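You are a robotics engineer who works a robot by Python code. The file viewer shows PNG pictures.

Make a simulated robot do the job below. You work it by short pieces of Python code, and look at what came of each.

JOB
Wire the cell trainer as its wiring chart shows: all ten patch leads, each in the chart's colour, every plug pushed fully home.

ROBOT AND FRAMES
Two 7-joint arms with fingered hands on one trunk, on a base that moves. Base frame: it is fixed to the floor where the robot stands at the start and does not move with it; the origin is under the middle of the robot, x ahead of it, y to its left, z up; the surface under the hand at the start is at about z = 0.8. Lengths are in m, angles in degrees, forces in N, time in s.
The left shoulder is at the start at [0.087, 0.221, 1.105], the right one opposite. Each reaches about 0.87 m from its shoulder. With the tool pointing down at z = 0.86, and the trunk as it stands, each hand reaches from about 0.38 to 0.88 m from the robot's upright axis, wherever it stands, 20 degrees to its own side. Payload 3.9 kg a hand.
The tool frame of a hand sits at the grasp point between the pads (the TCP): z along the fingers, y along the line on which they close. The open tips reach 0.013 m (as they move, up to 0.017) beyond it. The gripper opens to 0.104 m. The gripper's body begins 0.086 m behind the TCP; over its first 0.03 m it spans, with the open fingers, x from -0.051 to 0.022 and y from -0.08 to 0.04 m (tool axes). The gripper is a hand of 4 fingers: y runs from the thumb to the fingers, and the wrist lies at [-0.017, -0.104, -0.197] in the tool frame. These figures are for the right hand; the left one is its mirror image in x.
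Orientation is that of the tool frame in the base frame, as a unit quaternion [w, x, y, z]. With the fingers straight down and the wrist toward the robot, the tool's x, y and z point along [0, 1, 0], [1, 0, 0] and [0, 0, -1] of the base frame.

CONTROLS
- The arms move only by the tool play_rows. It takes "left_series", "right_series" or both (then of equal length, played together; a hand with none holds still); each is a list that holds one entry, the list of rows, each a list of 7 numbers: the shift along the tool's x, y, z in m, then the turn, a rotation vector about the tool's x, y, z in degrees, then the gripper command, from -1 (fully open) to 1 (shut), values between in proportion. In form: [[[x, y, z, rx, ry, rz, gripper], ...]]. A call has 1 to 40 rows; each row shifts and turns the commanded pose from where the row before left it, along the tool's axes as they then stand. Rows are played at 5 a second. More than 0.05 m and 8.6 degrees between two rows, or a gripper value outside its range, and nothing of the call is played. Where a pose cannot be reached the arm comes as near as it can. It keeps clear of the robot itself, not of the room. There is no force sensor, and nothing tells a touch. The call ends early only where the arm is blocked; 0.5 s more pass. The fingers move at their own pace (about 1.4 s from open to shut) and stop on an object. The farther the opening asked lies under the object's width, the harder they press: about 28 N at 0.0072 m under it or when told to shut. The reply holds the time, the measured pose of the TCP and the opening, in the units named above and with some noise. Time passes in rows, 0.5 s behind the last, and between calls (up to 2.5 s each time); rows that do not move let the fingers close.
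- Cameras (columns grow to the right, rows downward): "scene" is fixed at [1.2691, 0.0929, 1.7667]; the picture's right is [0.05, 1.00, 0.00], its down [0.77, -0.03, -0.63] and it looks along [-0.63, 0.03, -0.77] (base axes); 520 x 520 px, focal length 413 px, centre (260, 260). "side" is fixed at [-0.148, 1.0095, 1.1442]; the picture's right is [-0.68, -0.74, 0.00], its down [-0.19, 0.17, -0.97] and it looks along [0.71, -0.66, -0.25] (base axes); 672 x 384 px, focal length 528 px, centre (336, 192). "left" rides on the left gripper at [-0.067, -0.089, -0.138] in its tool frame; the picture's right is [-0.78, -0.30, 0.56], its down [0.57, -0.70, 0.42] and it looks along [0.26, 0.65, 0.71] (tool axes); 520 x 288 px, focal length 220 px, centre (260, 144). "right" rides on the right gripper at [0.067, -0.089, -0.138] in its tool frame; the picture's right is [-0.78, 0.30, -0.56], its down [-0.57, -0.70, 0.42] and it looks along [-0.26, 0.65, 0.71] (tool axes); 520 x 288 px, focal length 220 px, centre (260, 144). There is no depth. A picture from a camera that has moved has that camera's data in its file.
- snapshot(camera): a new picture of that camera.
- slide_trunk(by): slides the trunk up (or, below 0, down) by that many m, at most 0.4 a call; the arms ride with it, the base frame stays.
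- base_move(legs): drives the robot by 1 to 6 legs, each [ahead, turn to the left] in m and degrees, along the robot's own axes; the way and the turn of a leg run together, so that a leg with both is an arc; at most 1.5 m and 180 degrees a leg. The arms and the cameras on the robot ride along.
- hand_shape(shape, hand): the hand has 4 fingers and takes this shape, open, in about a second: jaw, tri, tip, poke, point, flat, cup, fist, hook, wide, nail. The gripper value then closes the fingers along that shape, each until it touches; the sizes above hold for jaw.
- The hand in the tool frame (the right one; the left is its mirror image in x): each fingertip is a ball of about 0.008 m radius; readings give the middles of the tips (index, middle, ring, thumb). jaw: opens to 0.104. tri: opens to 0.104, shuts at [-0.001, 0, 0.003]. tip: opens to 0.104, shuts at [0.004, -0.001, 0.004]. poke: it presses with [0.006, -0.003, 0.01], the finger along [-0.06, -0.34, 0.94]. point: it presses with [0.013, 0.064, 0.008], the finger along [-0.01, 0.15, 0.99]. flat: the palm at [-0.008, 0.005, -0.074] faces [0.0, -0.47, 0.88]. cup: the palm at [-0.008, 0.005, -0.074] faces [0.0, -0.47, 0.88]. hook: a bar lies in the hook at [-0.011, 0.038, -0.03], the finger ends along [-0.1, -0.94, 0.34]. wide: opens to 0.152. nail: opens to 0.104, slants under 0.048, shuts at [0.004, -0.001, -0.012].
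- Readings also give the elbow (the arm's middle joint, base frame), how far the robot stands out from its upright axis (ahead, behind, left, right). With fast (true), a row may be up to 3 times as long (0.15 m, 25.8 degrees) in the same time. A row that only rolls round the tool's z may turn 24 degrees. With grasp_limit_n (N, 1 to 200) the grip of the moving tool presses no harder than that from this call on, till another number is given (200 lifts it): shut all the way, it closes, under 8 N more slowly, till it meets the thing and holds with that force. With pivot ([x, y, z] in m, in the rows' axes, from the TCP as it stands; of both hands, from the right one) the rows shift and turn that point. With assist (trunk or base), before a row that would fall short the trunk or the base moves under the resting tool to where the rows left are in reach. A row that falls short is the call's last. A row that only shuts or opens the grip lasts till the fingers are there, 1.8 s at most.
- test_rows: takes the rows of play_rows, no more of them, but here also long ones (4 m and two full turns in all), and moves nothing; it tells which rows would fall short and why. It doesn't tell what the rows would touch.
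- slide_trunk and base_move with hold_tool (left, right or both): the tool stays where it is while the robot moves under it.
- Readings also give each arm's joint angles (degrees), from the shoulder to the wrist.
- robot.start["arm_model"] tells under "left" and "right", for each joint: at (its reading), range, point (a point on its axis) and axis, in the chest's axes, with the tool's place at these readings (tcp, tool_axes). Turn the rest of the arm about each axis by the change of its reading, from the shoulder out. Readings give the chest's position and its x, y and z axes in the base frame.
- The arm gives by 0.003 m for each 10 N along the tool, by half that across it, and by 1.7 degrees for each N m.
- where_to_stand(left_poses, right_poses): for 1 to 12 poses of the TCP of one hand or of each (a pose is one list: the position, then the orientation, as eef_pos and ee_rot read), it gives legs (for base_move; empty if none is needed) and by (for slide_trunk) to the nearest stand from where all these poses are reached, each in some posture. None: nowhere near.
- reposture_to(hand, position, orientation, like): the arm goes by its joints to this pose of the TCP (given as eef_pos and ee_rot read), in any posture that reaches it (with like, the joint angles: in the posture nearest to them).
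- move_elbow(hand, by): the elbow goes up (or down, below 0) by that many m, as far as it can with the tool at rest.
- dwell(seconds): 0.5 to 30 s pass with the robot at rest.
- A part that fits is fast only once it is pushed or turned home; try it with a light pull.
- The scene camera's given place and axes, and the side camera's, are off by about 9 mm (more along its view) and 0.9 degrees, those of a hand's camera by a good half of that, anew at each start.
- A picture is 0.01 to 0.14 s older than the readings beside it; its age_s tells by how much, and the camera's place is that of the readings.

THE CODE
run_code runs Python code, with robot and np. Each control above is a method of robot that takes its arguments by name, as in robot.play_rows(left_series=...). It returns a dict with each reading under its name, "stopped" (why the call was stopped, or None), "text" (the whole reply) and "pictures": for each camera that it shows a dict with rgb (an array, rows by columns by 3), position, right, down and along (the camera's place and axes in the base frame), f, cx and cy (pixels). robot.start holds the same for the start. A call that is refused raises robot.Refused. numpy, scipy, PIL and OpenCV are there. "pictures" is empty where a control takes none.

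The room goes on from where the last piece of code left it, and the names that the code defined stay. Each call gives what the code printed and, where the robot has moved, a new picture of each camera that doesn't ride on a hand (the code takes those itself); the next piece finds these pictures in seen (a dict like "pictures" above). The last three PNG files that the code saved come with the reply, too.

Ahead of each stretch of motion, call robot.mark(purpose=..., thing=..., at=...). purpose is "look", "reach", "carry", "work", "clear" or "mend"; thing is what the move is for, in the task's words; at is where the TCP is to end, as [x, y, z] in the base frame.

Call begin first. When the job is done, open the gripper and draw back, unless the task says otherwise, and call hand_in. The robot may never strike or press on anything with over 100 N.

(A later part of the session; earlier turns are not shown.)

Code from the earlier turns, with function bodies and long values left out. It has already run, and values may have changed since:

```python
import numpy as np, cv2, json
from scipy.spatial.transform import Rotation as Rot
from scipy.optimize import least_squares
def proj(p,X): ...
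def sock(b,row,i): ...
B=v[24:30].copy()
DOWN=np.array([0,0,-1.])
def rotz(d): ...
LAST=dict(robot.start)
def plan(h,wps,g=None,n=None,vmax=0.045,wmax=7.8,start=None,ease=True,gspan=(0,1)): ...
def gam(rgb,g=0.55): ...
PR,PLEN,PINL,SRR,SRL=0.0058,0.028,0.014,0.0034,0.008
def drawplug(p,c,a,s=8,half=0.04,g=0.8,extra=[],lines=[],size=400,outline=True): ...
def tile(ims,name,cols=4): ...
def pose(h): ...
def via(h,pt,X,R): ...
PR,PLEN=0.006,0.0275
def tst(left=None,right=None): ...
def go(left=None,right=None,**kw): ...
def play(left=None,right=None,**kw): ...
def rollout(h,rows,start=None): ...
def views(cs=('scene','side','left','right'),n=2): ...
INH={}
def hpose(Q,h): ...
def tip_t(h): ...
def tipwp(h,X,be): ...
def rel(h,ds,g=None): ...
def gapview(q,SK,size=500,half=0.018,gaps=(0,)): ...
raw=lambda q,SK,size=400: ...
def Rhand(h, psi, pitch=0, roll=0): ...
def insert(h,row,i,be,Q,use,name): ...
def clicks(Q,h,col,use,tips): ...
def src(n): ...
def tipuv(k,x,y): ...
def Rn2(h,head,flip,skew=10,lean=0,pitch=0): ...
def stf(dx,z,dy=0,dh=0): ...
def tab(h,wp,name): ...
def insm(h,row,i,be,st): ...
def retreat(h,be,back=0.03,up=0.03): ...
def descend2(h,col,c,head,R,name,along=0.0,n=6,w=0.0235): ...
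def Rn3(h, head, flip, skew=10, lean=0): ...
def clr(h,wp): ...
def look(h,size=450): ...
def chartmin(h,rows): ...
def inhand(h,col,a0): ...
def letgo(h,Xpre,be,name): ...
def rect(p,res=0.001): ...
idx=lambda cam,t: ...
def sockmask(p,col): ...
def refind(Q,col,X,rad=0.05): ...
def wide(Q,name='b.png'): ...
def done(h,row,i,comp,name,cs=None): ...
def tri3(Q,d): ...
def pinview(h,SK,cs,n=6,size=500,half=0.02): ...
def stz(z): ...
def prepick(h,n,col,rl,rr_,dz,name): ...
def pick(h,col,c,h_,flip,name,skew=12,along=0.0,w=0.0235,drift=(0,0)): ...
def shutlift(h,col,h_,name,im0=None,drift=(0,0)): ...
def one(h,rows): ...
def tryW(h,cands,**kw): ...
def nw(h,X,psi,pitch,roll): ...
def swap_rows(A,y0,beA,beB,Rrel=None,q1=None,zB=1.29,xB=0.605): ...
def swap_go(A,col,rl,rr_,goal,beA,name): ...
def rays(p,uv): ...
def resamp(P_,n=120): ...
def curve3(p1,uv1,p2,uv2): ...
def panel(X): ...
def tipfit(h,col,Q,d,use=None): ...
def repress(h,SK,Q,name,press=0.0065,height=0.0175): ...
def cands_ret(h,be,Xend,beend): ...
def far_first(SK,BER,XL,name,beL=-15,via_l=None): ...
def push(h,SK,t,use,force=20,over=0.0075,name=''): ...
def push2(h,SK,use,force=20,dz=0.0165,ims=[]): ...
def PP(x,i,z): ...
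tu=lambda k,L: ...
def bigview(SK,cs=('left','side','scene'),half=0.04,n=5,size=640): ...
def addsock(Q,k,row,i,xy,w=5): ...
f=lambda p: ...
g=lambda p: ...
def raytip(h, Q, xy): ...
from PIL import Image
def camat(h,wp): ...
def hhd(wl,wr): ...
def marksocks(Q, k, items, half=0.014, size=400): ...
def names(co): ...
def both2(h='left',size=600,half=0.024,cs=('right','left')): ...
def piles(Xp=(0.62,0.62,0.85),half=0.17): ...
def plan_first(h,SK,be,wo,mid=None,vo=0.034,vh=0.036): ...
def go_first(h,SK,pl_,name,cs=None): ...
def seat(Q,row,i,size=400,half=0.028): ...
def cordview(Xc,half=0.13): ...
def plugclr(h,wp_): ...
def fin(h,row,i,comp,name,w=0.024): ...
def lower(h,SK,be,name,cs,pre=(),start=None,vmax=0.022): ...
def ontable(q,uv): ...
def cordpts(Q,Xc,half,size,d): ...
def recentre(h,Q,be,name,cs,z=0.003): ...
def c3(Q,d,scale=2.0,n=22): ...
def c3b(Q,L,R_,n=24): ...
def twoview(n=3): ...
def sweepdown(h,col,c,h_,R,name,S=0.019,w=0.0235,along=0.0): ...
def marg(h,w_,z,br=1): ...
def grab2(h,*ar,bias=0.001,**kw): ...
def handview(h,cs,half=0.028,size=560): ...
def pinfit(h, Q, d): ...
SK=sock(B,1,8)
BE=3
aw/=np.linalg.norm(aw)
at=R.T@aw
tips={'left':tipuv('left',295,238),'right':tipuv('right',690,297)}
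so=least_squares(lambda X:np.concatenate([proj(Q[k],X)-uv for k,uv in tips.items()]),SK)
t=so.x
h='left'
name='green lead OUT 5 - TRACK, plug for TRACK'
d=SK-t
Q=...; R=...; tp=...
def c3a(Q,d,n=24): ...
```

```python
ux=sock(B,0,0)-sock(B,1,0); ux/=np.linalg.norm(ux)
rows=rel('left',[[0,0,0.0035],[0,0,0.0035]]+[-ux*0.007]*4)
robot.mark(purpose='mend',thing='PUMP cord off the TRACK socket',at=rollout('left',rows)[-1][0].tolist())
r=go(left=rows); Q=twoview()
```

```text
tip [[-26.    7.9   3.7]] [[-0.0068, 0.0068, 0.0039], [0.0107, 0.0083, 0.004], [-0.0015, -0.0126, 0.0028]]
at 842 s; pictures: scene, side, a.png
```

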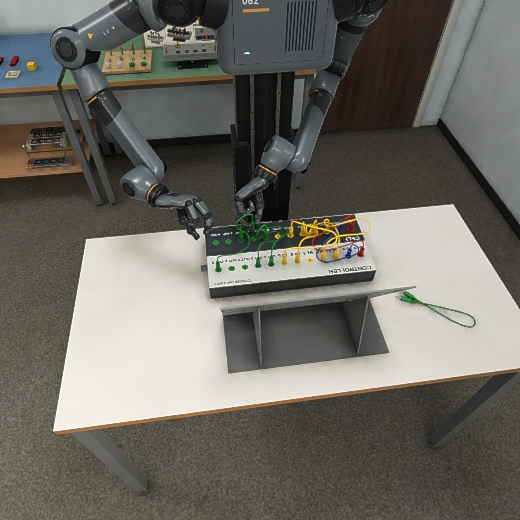

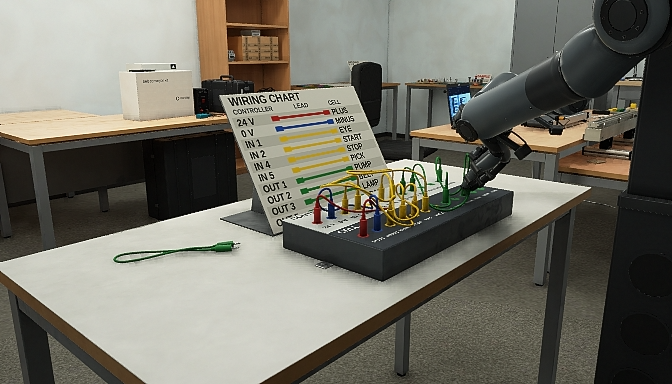

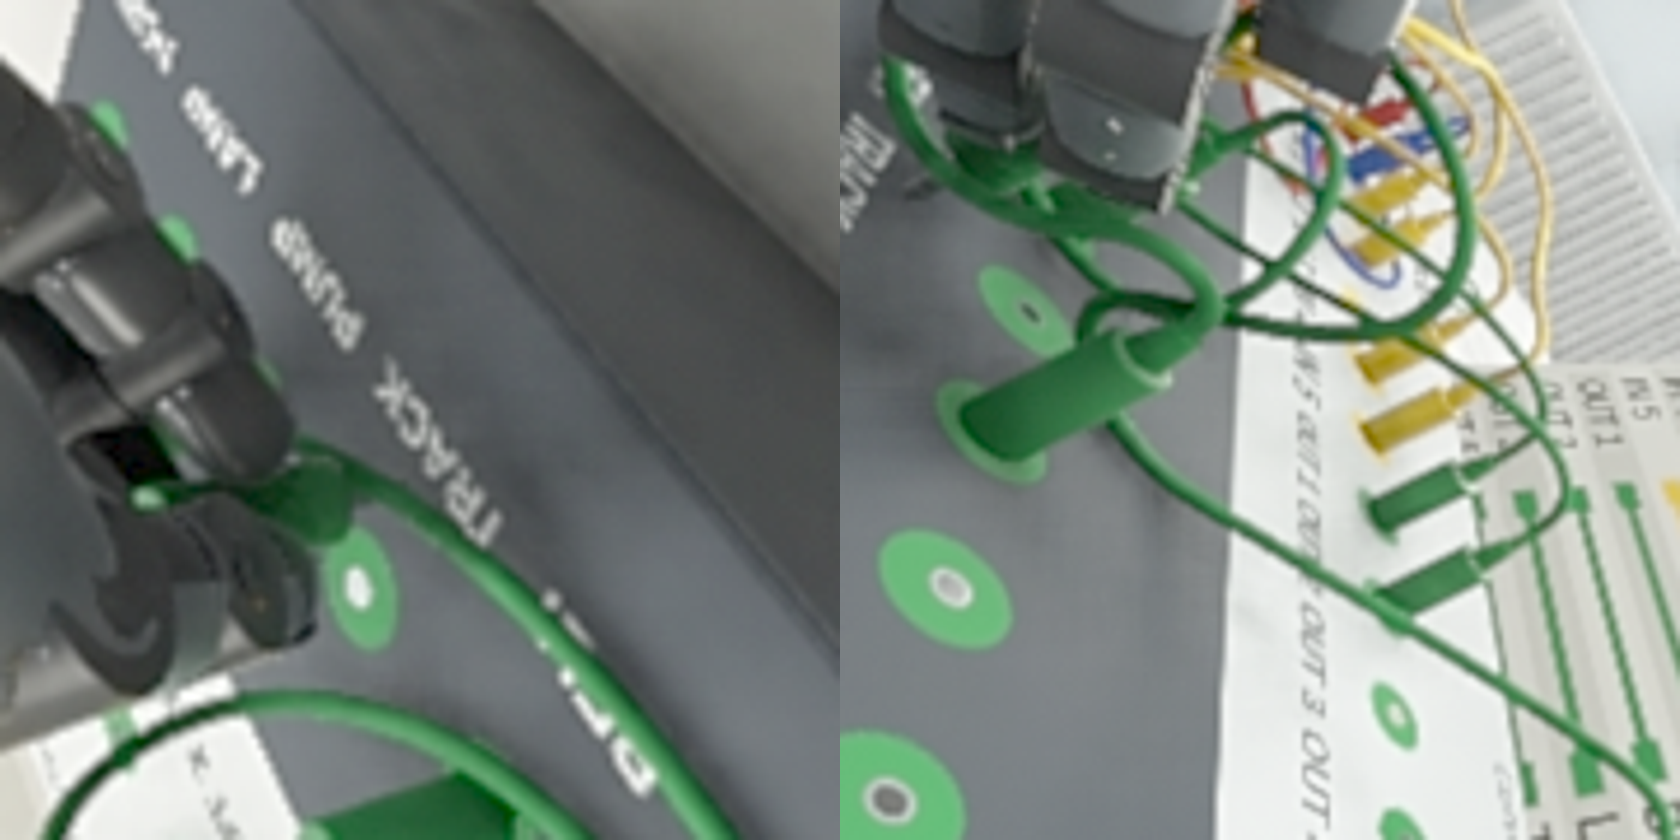

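```python
C=c3b(Q,[(298,440),(340,462),(400,500),(470,555),(540,620),(620,705),(720,835)],[(1218,305),(1195,262),(1150,235),(1080,222),(1020,212),(975,195),(935,165),(905,115),(890,65)],n=14)
tp,R=hpose(Q,'left'); print('tips'); print(panel(tp+np.array(LAST['left_fingertips'])@R.T))
Qs=views(('side','scene'),n=4)
tile([drawplug(Qs[k],PP(-15,8.3,20),DOWN,half=0.05,g=0.6,size=800,outline=False,extra=[SK]) for k in Qs],'a.png')
```

```text
[-14.9   8.4   8.7] 33.8
[-19.8   8.4  12.4] 30.3
[-22.2   8.3  14.3] 24.1
[-22.7   8.3  14.6] 17.3
[-22.9   8.3  14.7] 10.7
[-23.2   8.3  15. ] 4.5
[-24.8   8.2  14.8] 0.2
[-26.2   8.   10.1] 0.0
[-27.4   7.8   6.5] 0.1
[-28.1   7.6   3.5] 0.2
[-27.6   7.4   0.1] 0.0
[-26.1   7.2  -3.5] 0.2
[-24.4   7.   -6.9] 0.1
[-22.4   6.8  -9.9] 0.4
[-23.4   6.6  -9.7] 2.7
tips
[[-32.8   8.1  29.3]
 [-18.8   8.2  39.3]
 [-43.1   8.  106.4]
 [-28.1   7.6  35.5]]
at 842 s; pictures: a.png
```

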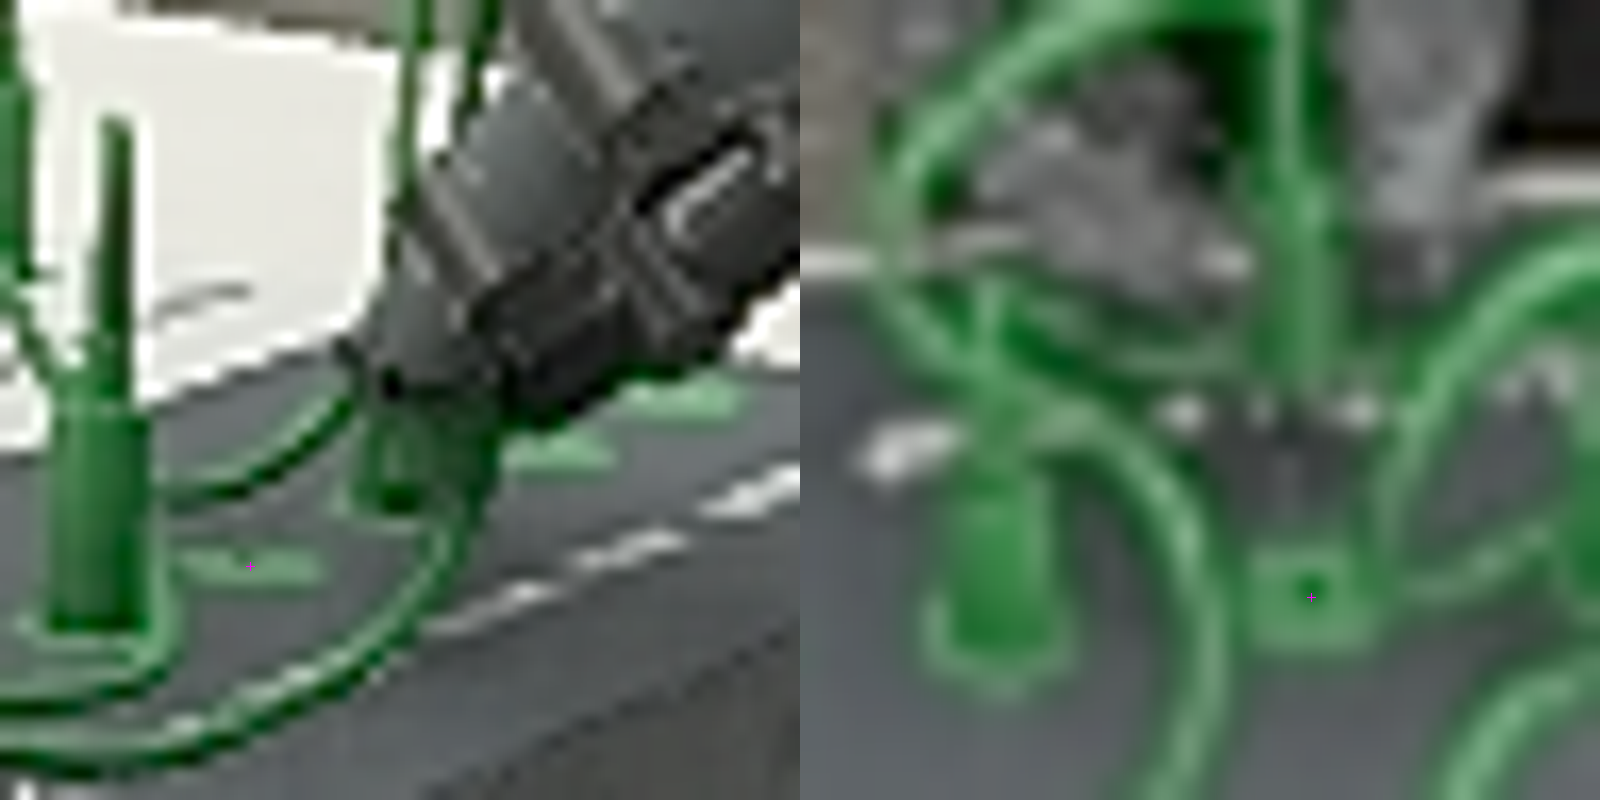

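```python
BE=7
off=np.array([-0.001,0.0006,0.0012])
W=[tipwp('left',PP(-24,7.95,20),3),tipwp('left',PP(-10,7.97,27),5),tipwp('left',PP(6,8,18),BE),tipwp('left',PP(4,8,7)+off,BE),tipwp('left',SK+[0,0,0.0035]+off,BE)]
rows=plan('left',W,vmax=0.012,start=hpose(Q,'left')); print(len(rows))
robot.mark(purpose='carry',thing=name,at=rollout('left',rows)[-1][0].tolist())
r=go(left=rows); Q=pinview('left',SK,('left','right','side'),n=4,size=560,half=0.022)
tp,R=hpose(Q,'left'); print(((tp+R@tip_t('left')-SK)*1000).round(1),np.array(LAST['left_fingertips'])[[0,1,3]].tolist())
```

```text
8
[-3.3 -1.2  3.8] [[-0.0068, 0.0068, 0.0039], [0.0107, 0.0083, 0.004], [-0.0015, -0.0126, 0.0028]]
at 844 s; pictures: scene, side, a.png
```

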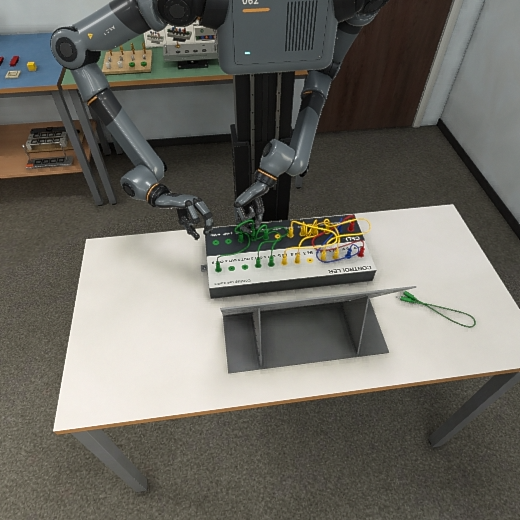

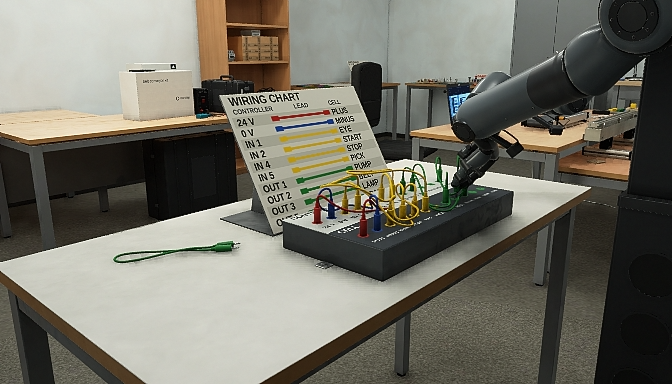

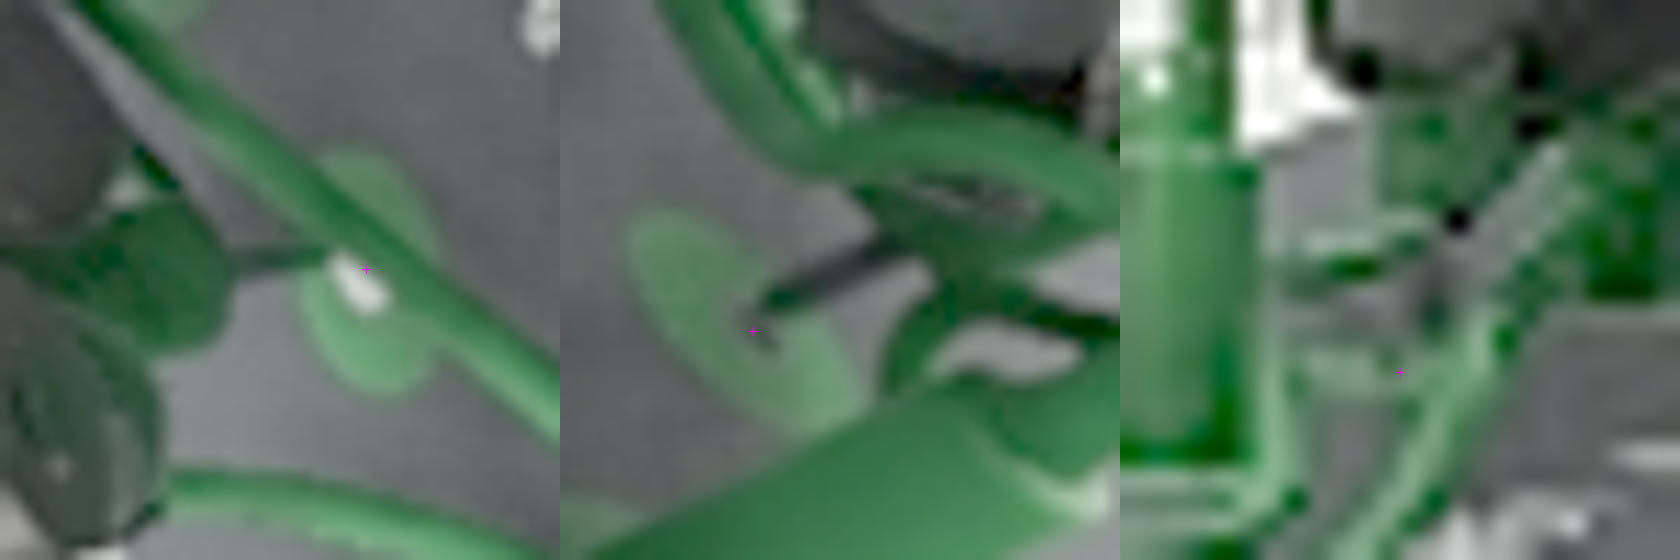

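```python
addsock(Q,'right',1,8,(757,330))
tips={'left':tipuv('left',330,254),'right':tipuv('right',764,303),'side':tipuv('side',1428,335)}
so=least_squares(lambda X:np.concatenate([proj(Q[k],X)-uv for k,uv in tips.items()]),SK); t=so.x; print('tip',((t-SK)*1000).round(1),so.fun.round(2))
C=c3a(Q,{'left':[(85,5),(140,55),(220,125),(300,195),(380,260),(470,335),(558,410)],'right':[(1118,205),(1050,160),(980,132),(900,135),(840,152),(795,150),(750,105),(710,50),(685,2)]},n=16)
Q2=twoview(); print(panel(tp+np.array(LAST['left_fingertips'])@R.T))
```

```text
reg right 9 [-0.6  0.4  0.5] [-0.04 -0.04  0.03] rms 0.08
tip [-1.7 -1.4  3.2] [ 0.5  -0.45  0.57 -0.06 -0.01  0.17]
[-14.1   8.5  22.4] r 22.9 err 16.2
[-15.2   8.4  23.1] r 22.7 err 14.0
[-16.1   8.4  23.8] r 22.8 err 11.5
[-16.7   8.4  24.2] r 22.9 err 9.0
[-16.4   8.4  23.9] r 22.8 err 6.2
[-15.9   8.4  23.6] r 22.7 err 3.5
[-14.9   8.4  22.9] r 22.6 err 0.9
[-14.2   8.4  20.9] r 20.1 err 0.2
[-13.5   8.3  18.5] r 17.3 err 0.1
[-13.    8.2  16.4] r 14.9 err 0.0
[-13.1   8.1  14.7] r 13.5 err 0.1
[-13.4   8.   13.1] r 13.4 err 0.1
[-13.8   7.9  11.5] r 14.6 err 0.1
[-14.3   7.8  10.1] r 16.7 err 0.1
[-14.9   7.7   8.8] r 19.4 err 0.1
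[-15.7   7.6   7.8] r 22.6 err 0.1
[-15.9   7.5   6.2] r 25.3 err 0.3
tip [[-3.4  8.   3.8]] [[-0.0068, 0.0068, 0.0039], [0.0107, 0.0083, 0.004], [-0.0015, -0.0126, 0.0028]]
[[ -9.7   8.2  29.5]
 [  4.6   8.3  39.4]
 [-19.8   8.1 106.6]
 [ -6.1   7.7  35.5]]
at 844 s; pictures: a.png
```

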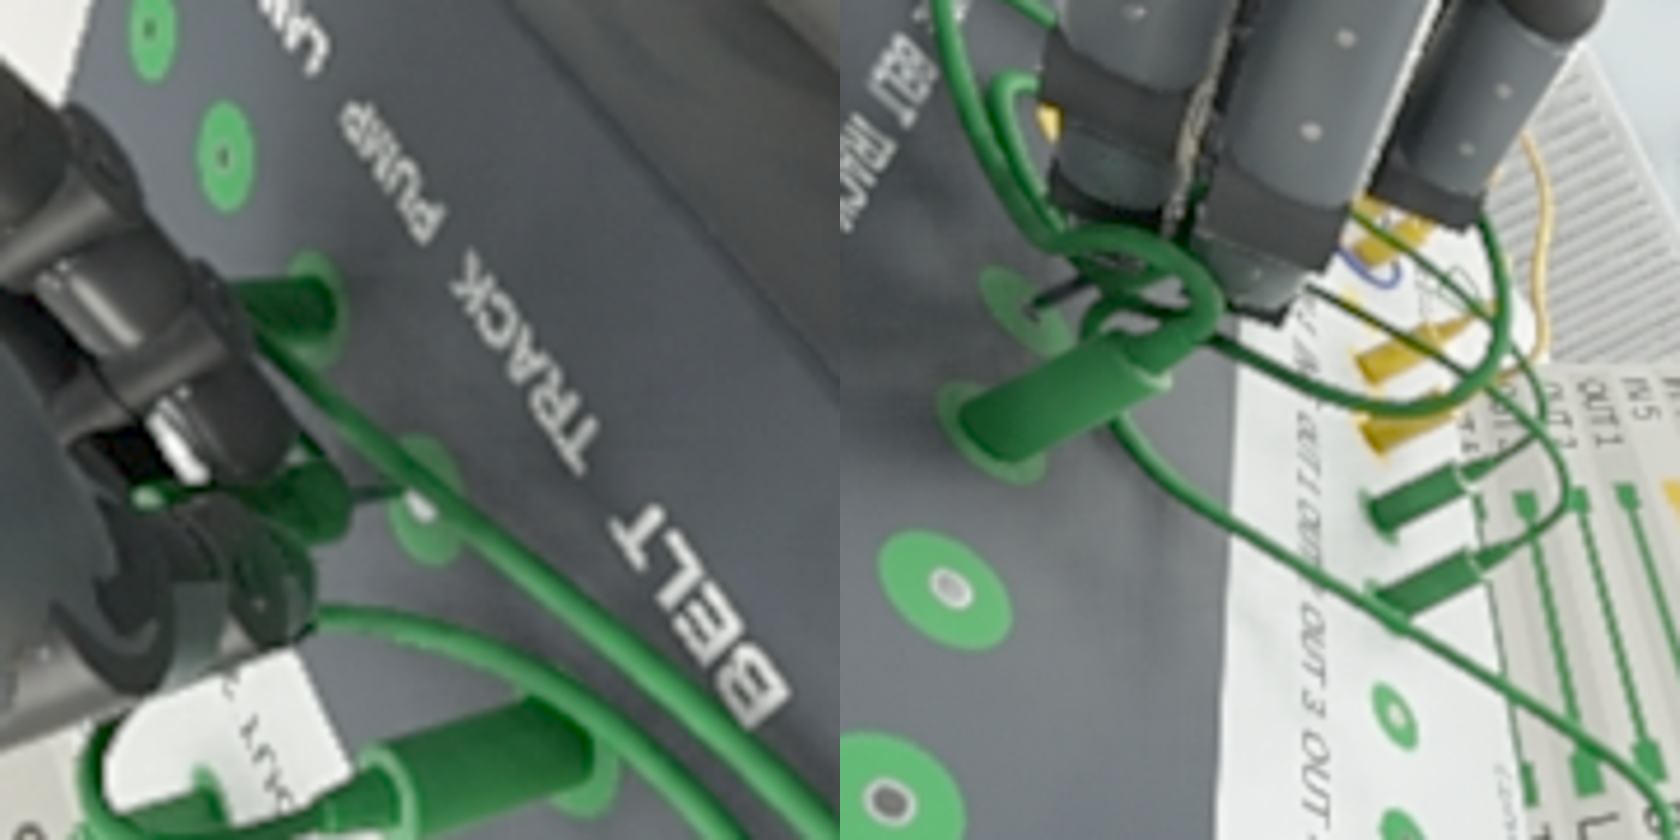

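```python
d=SK-t
robot.mark(purpose='work',thing=name,at=(pose(h)[0]+d+[0,0,-0.014]).tolist()); f0=np.array(LAST[h+'_fingertips'])
r=play(left=rel(h,[[d[0]+0.0003,d[1],-0.0003],[0,0,(d[2]+0.0003)/2],[0,0,(d[2]+0.0003)/2],[0,0,-0.0025],[0,0,-0.0025]])); f1=np.array(r[h+'_fingertips']); print('finger shift',np.abs(f1-f0)[[0,1,3]].max().round(4))
Q=pinview('left',SK,('left','right','side'),n=3,size=560,half=0.022)
tp,R=hpose(Q,h); print(((tp+R@tip_t(h)-SK)*1000).round(1))
```

```text
finger shift 0.0
[-1.6 -0.1 -2. ]
at 845 s; pictures: scene, side, a.png
```

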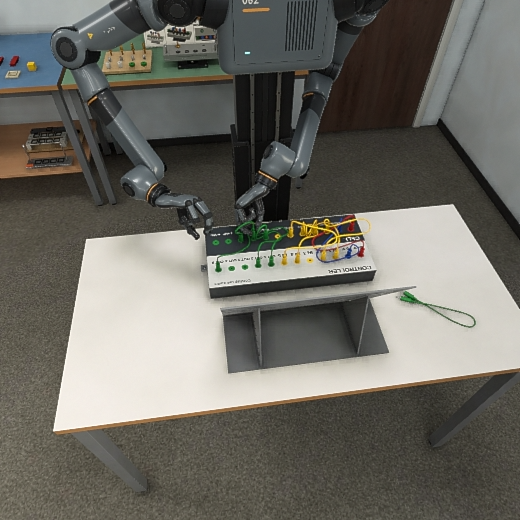

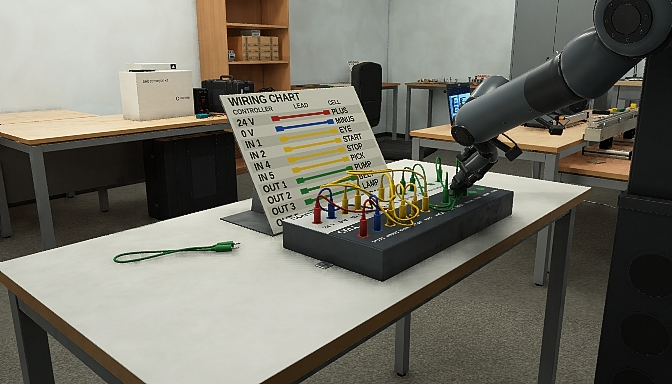

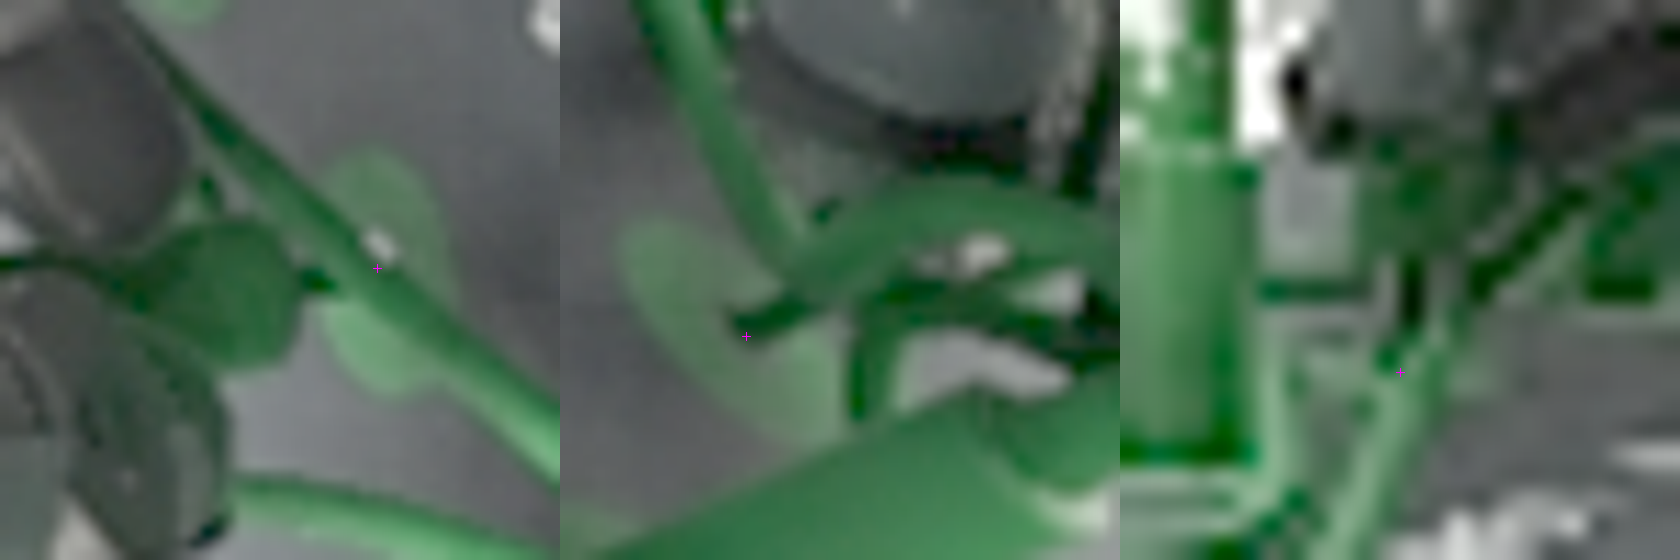

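```python
Rr=[(1118,240),(1040,215),(960,200),(900,215),(850,255),(810,275),(775,240),(735,170),(700,90),(668,5)]
C=c3a(Q,{'left':[(130,30),(200,105),(280,190),(350,255),(420,325),(490,390),(558,448)],'right':Rr},n=18)
print(); C=c3a(Q,{'side':[(1590,195),(1530,240),(1480,285),(1435,340),(1400,420),(1370,490),(1345,555)],'right':Rr},n=12)
Q2=twoview(); print(panel(tp+np.array(LAST['left_fingertips'])@R.T))
```

```text
[-12.1   8.4  18.9] r 20.1 err 17.9
[-12.5   8.4  19. ] r 19.5 err 15.0
[-12.9   8.4  19.3] r 19.6 err 11.9
[-12.9   8.4  19.2] r 19.3 err 8.9
[-12.    8.4  18.6] r 19.2 err 5.8
[-10.3   8.4  17.3] r 19.3 err 3.3
[-8.7  8.5 16. ] r 19.3 err 0.6
[-8.   8.4 14.4] r 16.3 err 0.0
[-7.7  8.3 12.9] r 13.1 err 0.2
[-7.   8.2 11.2] r 10.2 err 0.1
[-6.8  8.1  9.8] r 7.8 err 0.2
[-7.   8.   8.4] r 7.0 err 0.2
[-7.2  7.9  7.2] r 7.9 err 0.1
[-7.2  7.8  5.9] r 9.8 err 0.1
[-7.5  7.7  4.8] r 12.6 err 0.1
[-7.8  7.6  3.8] r 15.7 err 0.1
[-8.8  7.5  3.1] r 19.4 err 0.1
[-9.9  7.5  2.5] r 23.1 err 0.1
[-12.1   7.4   3.6] r 26.3 err 0.7

[-10.8   8.3  15.7] r 16.2 err 19.3
[-10.5   8.2  14.7] r 13.1 err 15.1
[-10.7   8.2  14.6] r 12.5 err 10.7
[-9.4  8.2 13.4] r 11.6 err 6.4
[-7.1  8.3 11.8] r 11.9 err 2.7
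[-6.7  8.2 10.6] r 9.2 err 0.0
[-6.1  8.   8.3] r 6.2 err 0.1
[-6.7  7.8  6. ] r 8.9 err 0.1
[-9.1  7.6  4.3] r 16.2 err 0.0
[-12.    7.5   3.5] r 23.9 err 0.1
[-14.3   7.3   2.2] r 30.8 err 0.6
[-14.7   7.2  -1.3] r 34.3 err 2.8
[-15.1   7.1  -4.9] r 37.9 err 5.1
tip [[-1.6  8.  -2. ]] [[-0.0068, 0.0068, 0.0039], [0.0107, 0.0083, 0.004], [-0.0015, -0.0126, 0.0028]]
[[ -7.9   8.2  23.7]
 [  6.3   8.3  33.7]
 [-18.2   8.1 100.7]
 [ -4.3   7.7  29.6]]
at 845 s; pictures: a.png
```

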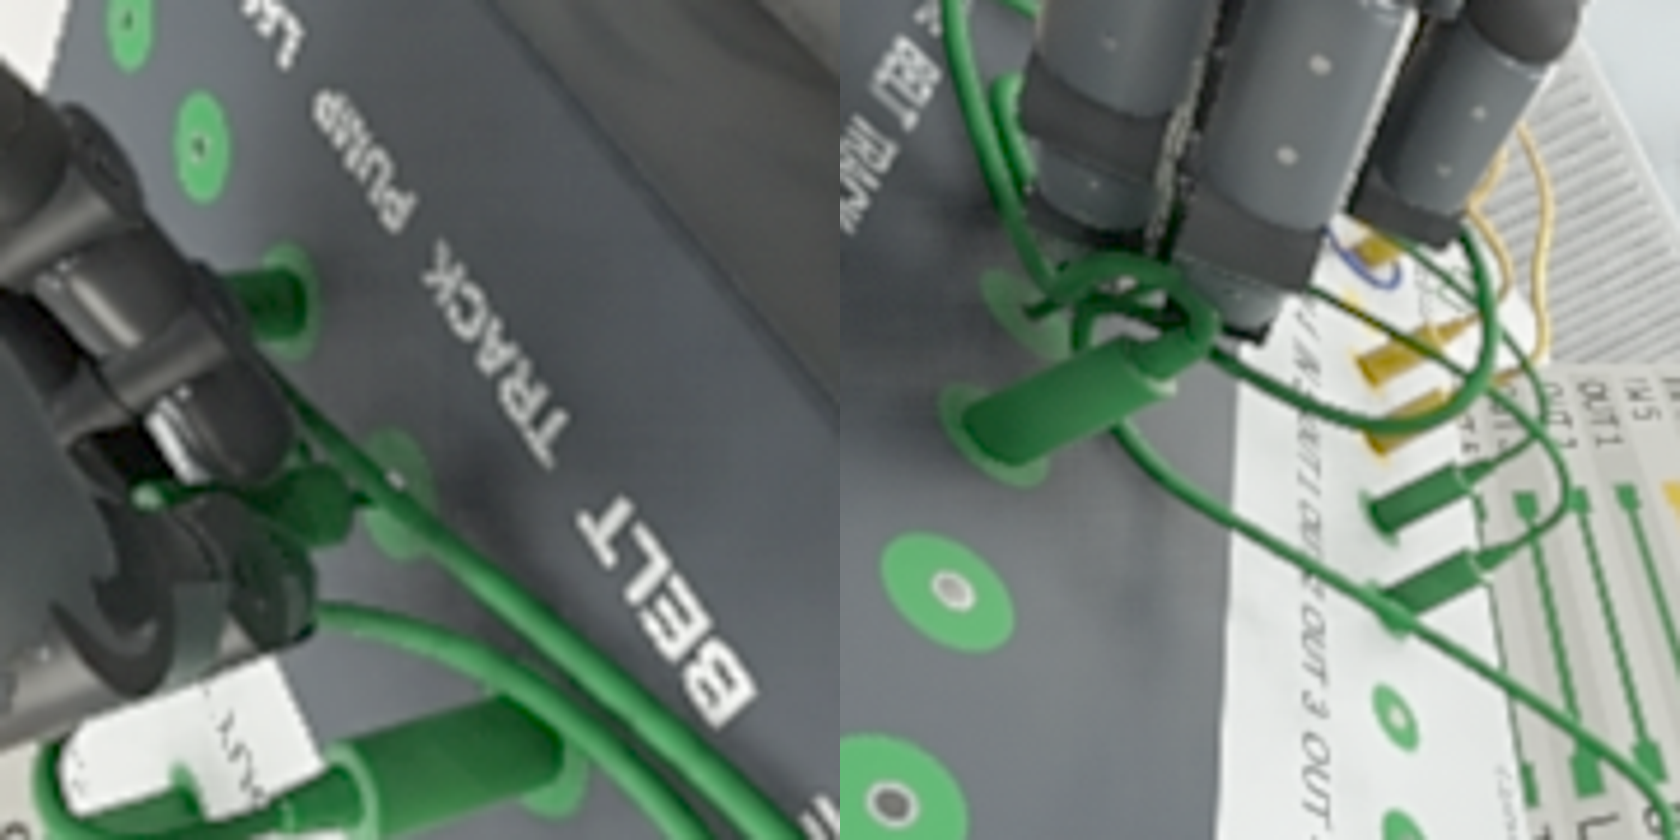

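```python
tp,R=hpose(Q2,'left'); 
piv=R.T@(SK-tp)   # the hole, in the tool's frame
Rz=rotz(np.radians(-20)) if abs(rotz(90)[0,0])>0.1 else rotz(-20)
print(Rz.round(3))
goal=via('left',piv,SK,Rz@R)
W=[via('left',piv,SK,Rot.from_euler('z',-20*u,degrees=True).as_matrix()@R) for u in (0.25,0.5,0.75,1.0)]
rows=plan('left',W,start=(tp,R),n=6); print(tst(rows,None)); print(np.round(rows,4))
print(plugclr('left',W[-1]))
```

```text
[[ 0.94   0.342  0.   ]
 [-0.342  0.94  -0.   ]
 [-0.     0.     1.   ]]
ok
[[-0.0001 -0.0002 -0.     -1.5066  0.2576  2.0793  1.    ]
 [-0.0001 -0.0004 -0.     -2.5111  0.4294  3.4654  1.    ]
 [-0.0001 -0.0004 -0.     -2.5111  0.4294  3.4654  1.    ]
 [-0.0001 -0.0004 -0.     -2.5111  0.4294  3.4654  1.    ]
 [-0.0001 -0.0002 -0.     -1.7578  0.3006  2.4258  1.    ]
 [-0.     -0.0001 -0.     -0.8789  0.1503  1.2129  1.    ]]
[(0.001, 3, (1, 7)), (0.007, 1, (1, 9)), (0.055, 3, (1, 5))]
at 845 s; pictures: scene, side
```

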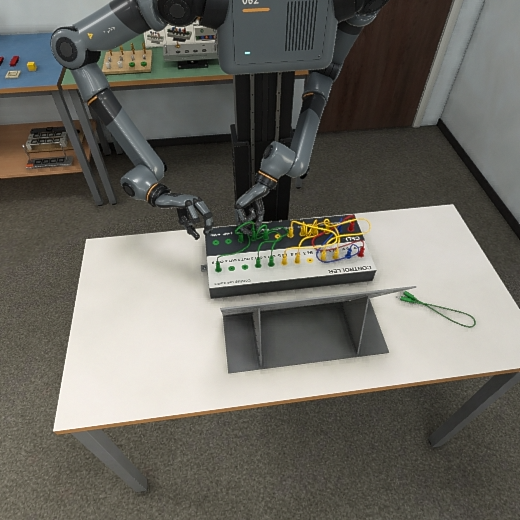

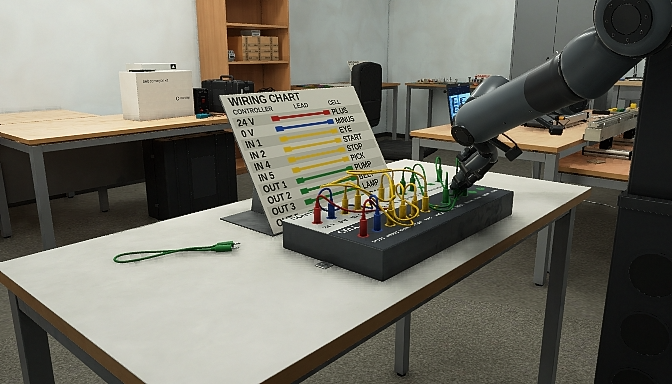

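```python
robot.mark(purpose='mend',thing='fingers off the PUMP cord',at=rollout('left',rows)[-1][0].tolist())
r=go(left=rows); BE=-13; Q=pinview('left',SK,('left','right','side'),n=3,size=560,half=0.022)
tp,R=hpose(Q,h); print(((tp+R@tip_t(h)-SK)*1000).round(1),np.array(LAST['left_fingertips'])[[0,1,3]].tolist())
tile([np.array(Image.fromarray(gam(Q['left']['rgb'],0.55)).crop((220,100,360,240)).resize((840,840),Image.BICUBIC)),np.array(Image.fromarray(gam(Q['right']['rgb'],0.55)).crop((30,20,210,200)).resize((840,840),Image.BICUBIC))],'b.png')
```

```text
[ 0.6 -0.6 -1.6] [[-0.0068, 0.0068, 0.0039], [0.0107, 0.0083, 0.004], [-0.0015, -0.0126, 0.0028]]
at 847 s; pictures: scene, side, a.png, b.png
```

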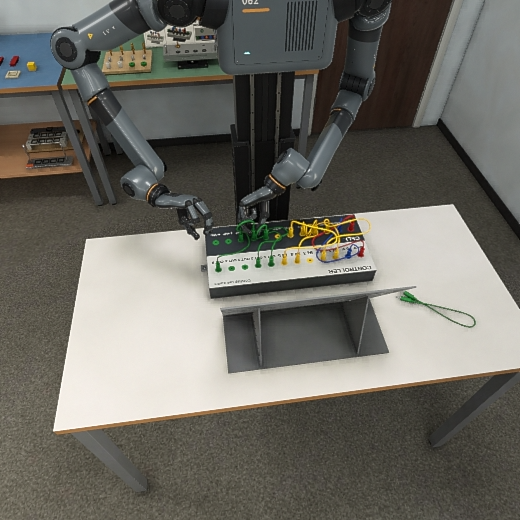

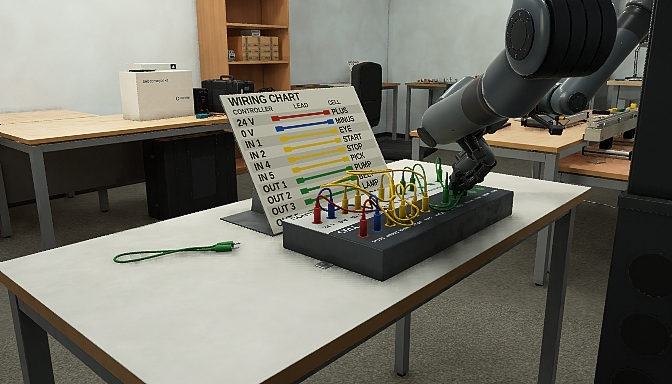

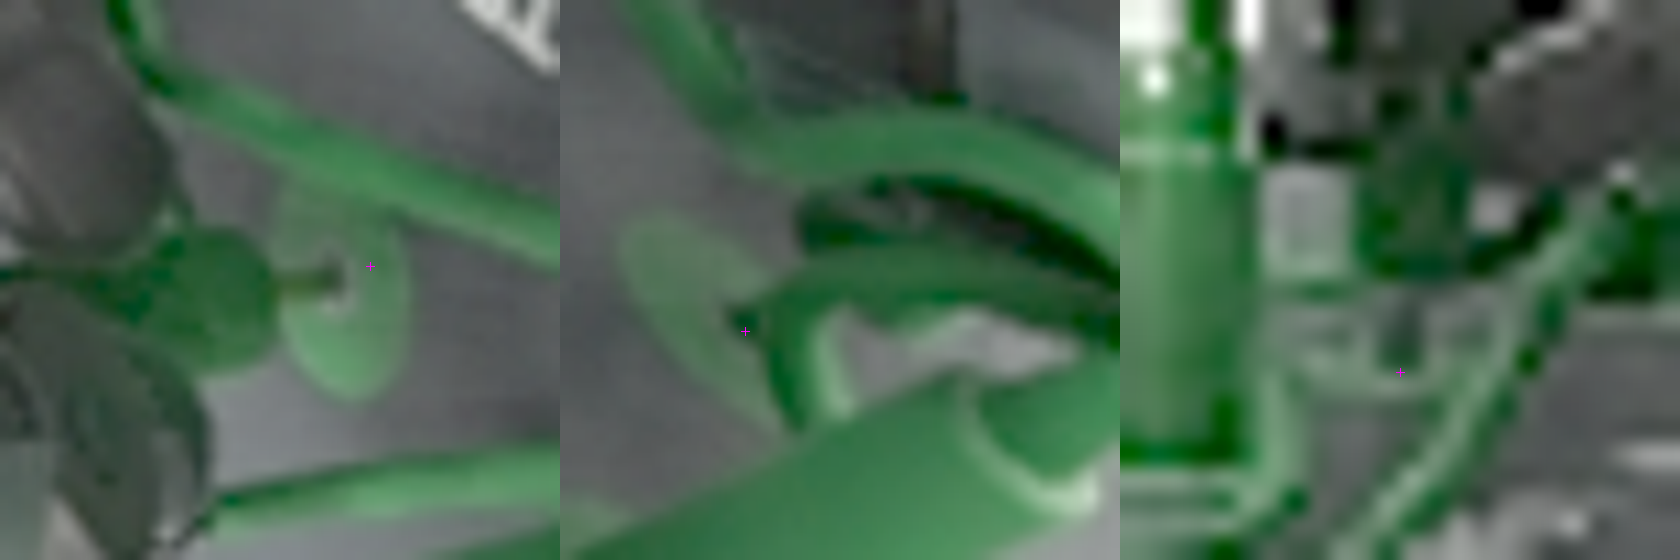

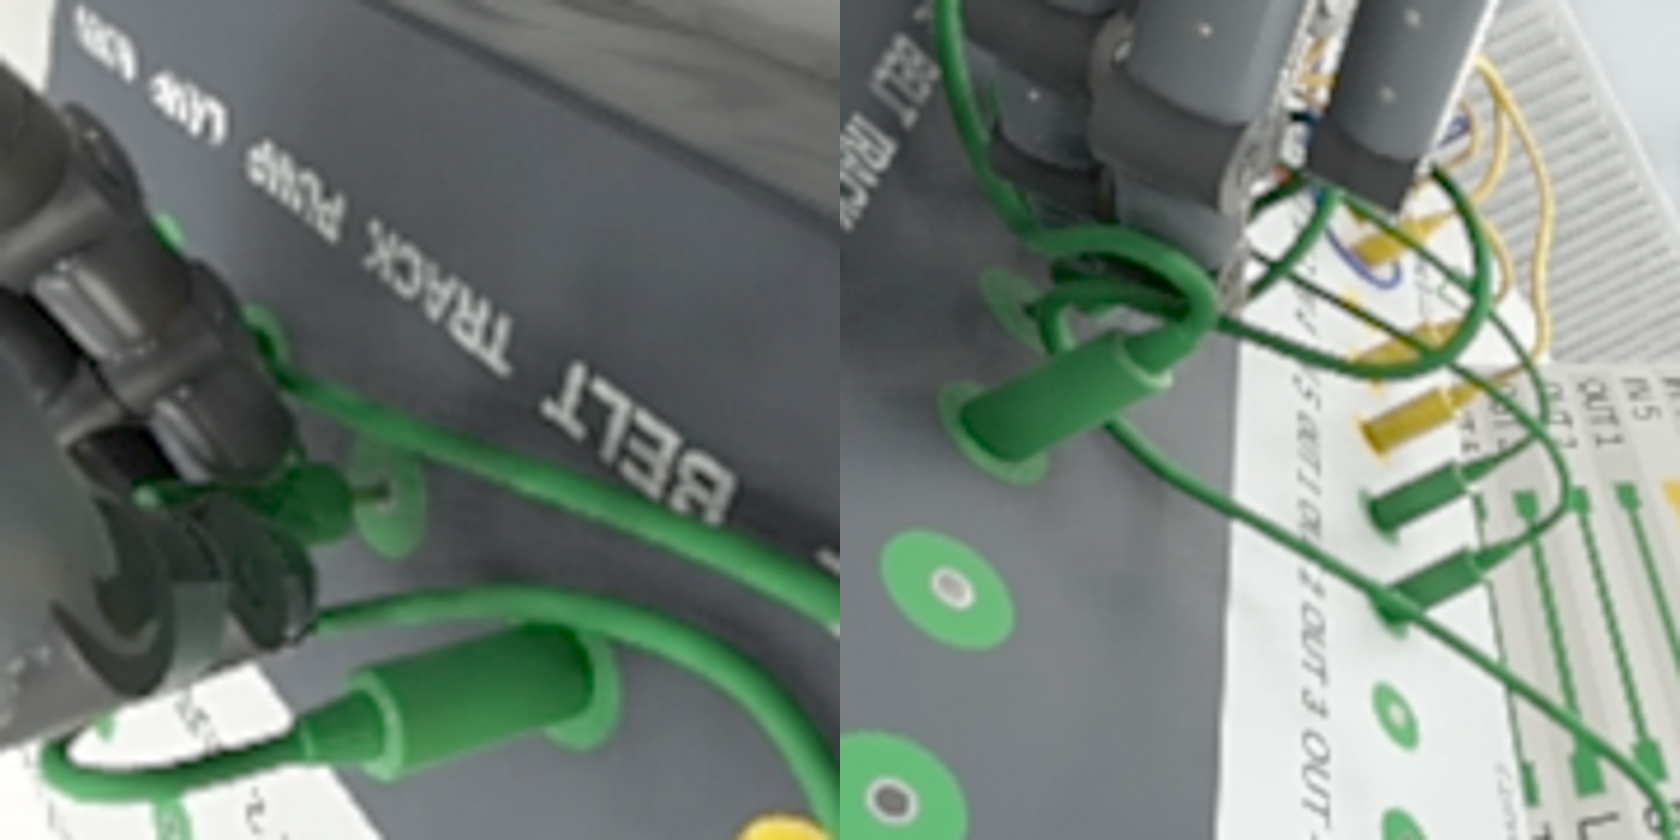

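```python
C=c3a(Q,{'side':[(1560,208),(1520,238),(1485,262),(1440,278),(1390,287),(1330,290),(1265,290)],'right':[(1118,325),(1040,300),(960,280),(900,275),(840,282),(800,310),(787,355),(795,400),(812,430)]},n=14)
print(); C=c3a(Q,{'side':[(1590,215),(1540,280),(1495,360),(1450,435),(1400,500),(1360,550)],'right':[(1118,225),(1040,175),(960,148),(880,145),(810,158),(760,140),(720,95),(680,40),(655,2)]},n=12)
```

```text
[-6.   8.4 13. ] r 17.0 err 18.5
[-5.7  8.4 12.2] r 14.7 err 16.9
[-5.4  8.3 11.4] r 12.4 err 15.2
[-5.   8.2 10.6] r 10.1 err 13.6
[-4.6  8.2  9.9] r 8.0 err 11.8
[-3.8  8.1  9.4] r 5.9 err 9.6
[-2.9  8.1  9. ] r 3.9 err 7.3
[-1.8  8.   8.7] r 2.0 err 4.7
[-0.6  8.   8.4] r 0.8 err 2.0
[0.9 8.  8.1] r 1.9 err 0.8
[2.8 7.9 7.7] r 3.5 err 3.6
[5.  7.9 7.2] r 5.3 err 5.8
[7.5 8.  6.5] r 7.6 err 7.5
[10.  8.  6.] r 10.0 err 8.6
[12.5  8.   5.4] r 12.5 err 9.3

[-11.8   8.3  14.3] r 15.9 err 21.0
[-13.3   8.2  14.9] r 15.2 err 17.5
[-14.2   8.2  15.4] r 15.3 err 13.4
[-14.2   8.1  15.4] r 15.3 err 9.1
[-13.6   8.2  15.1] r 15.2 err 4.7
[-13.7   8.2  15. ] r 15.1 err 0.8
[-14.3   8.   13.3] r 14.4 err 0.1
[-15.4   7.8  10.7] r 16.6 err 0.1
[-17.1   7.6   8.1] r 21.9 err 0.0
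[-17.4   7.5   4.9] r 25.6 err 1.4
[-17.2   7.4   1.6] r 28.8 err 2.9
[-16.7   7.3  -1.4] r 32.2 err 4.1
[-16.1   7.2  -4.5] r 35.9 err 5.1
at 847 s; pictures: none, as the robot has not moved
```

```python
Q=pinview('left',SK,('scene','right'),n=10,size=800,half=0.04)
```

```text
at 847 s; pictures: a.png
```

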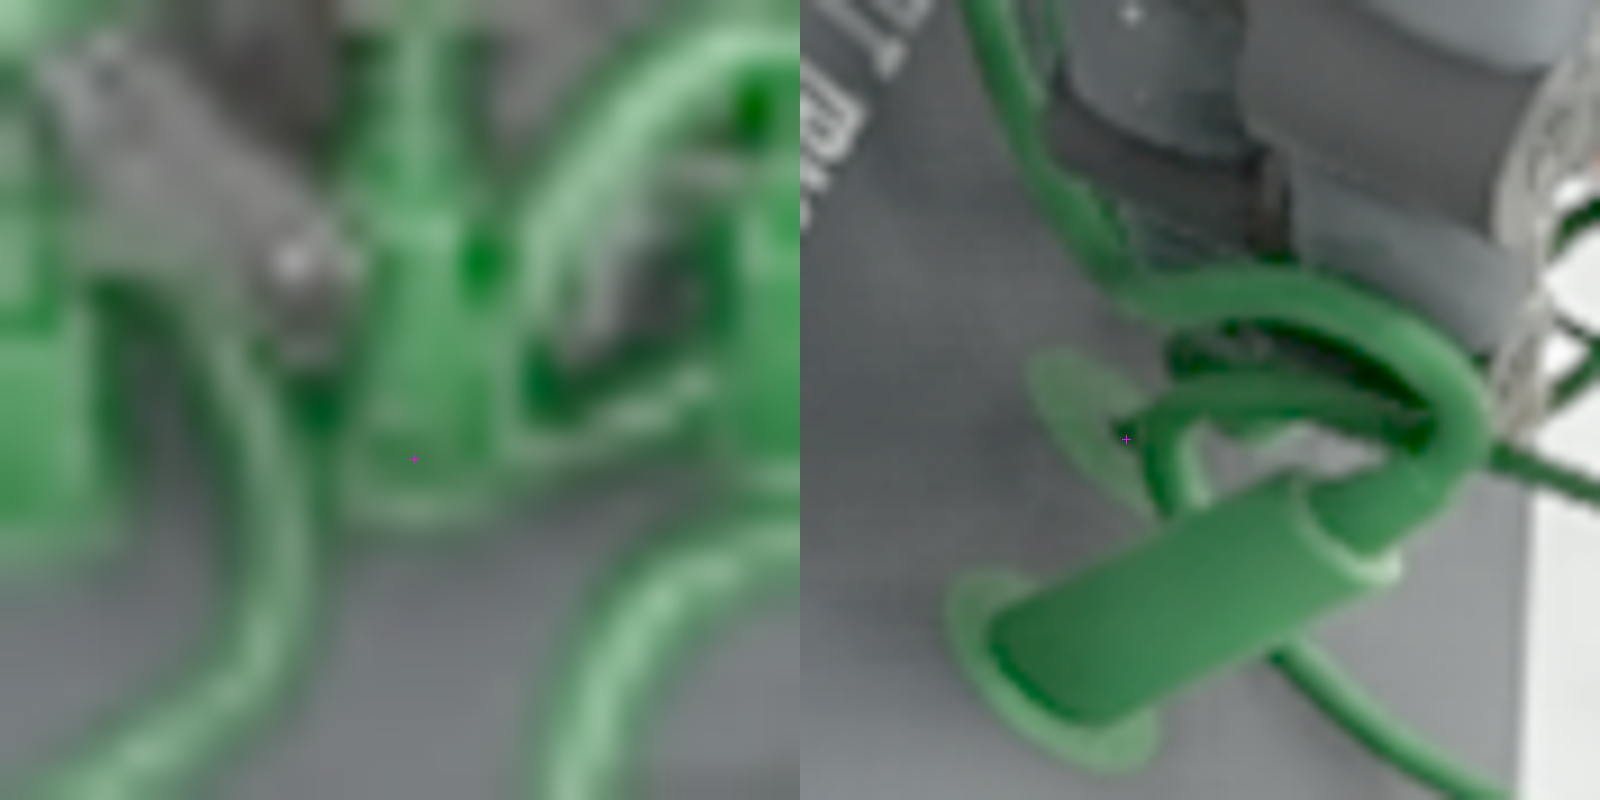

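```python
robot.mark(purpose='work',thing=name,at=(pose('left')[0]+[0,0,-0.0125]).tolist())
Q,comp=push2('left',SK,('left','right','side'),20,0.018); print(comp)
tile([gapview(Q[k],SK,560,half=0.02) for k in Q]+[raw(Q[k],SK,560) for k in Q],'a.png',3)
```

```text
[[-0.0074, 0.005, 0.0026], [0.0118, 0.0068, 0.0052], [-0.0007, -0.0115, 0.0028]]
moved [ -1.    1.4 -12. ] of 0.018
0.00598054617602049
at 848 s; pictures: scene, side, a.png
```

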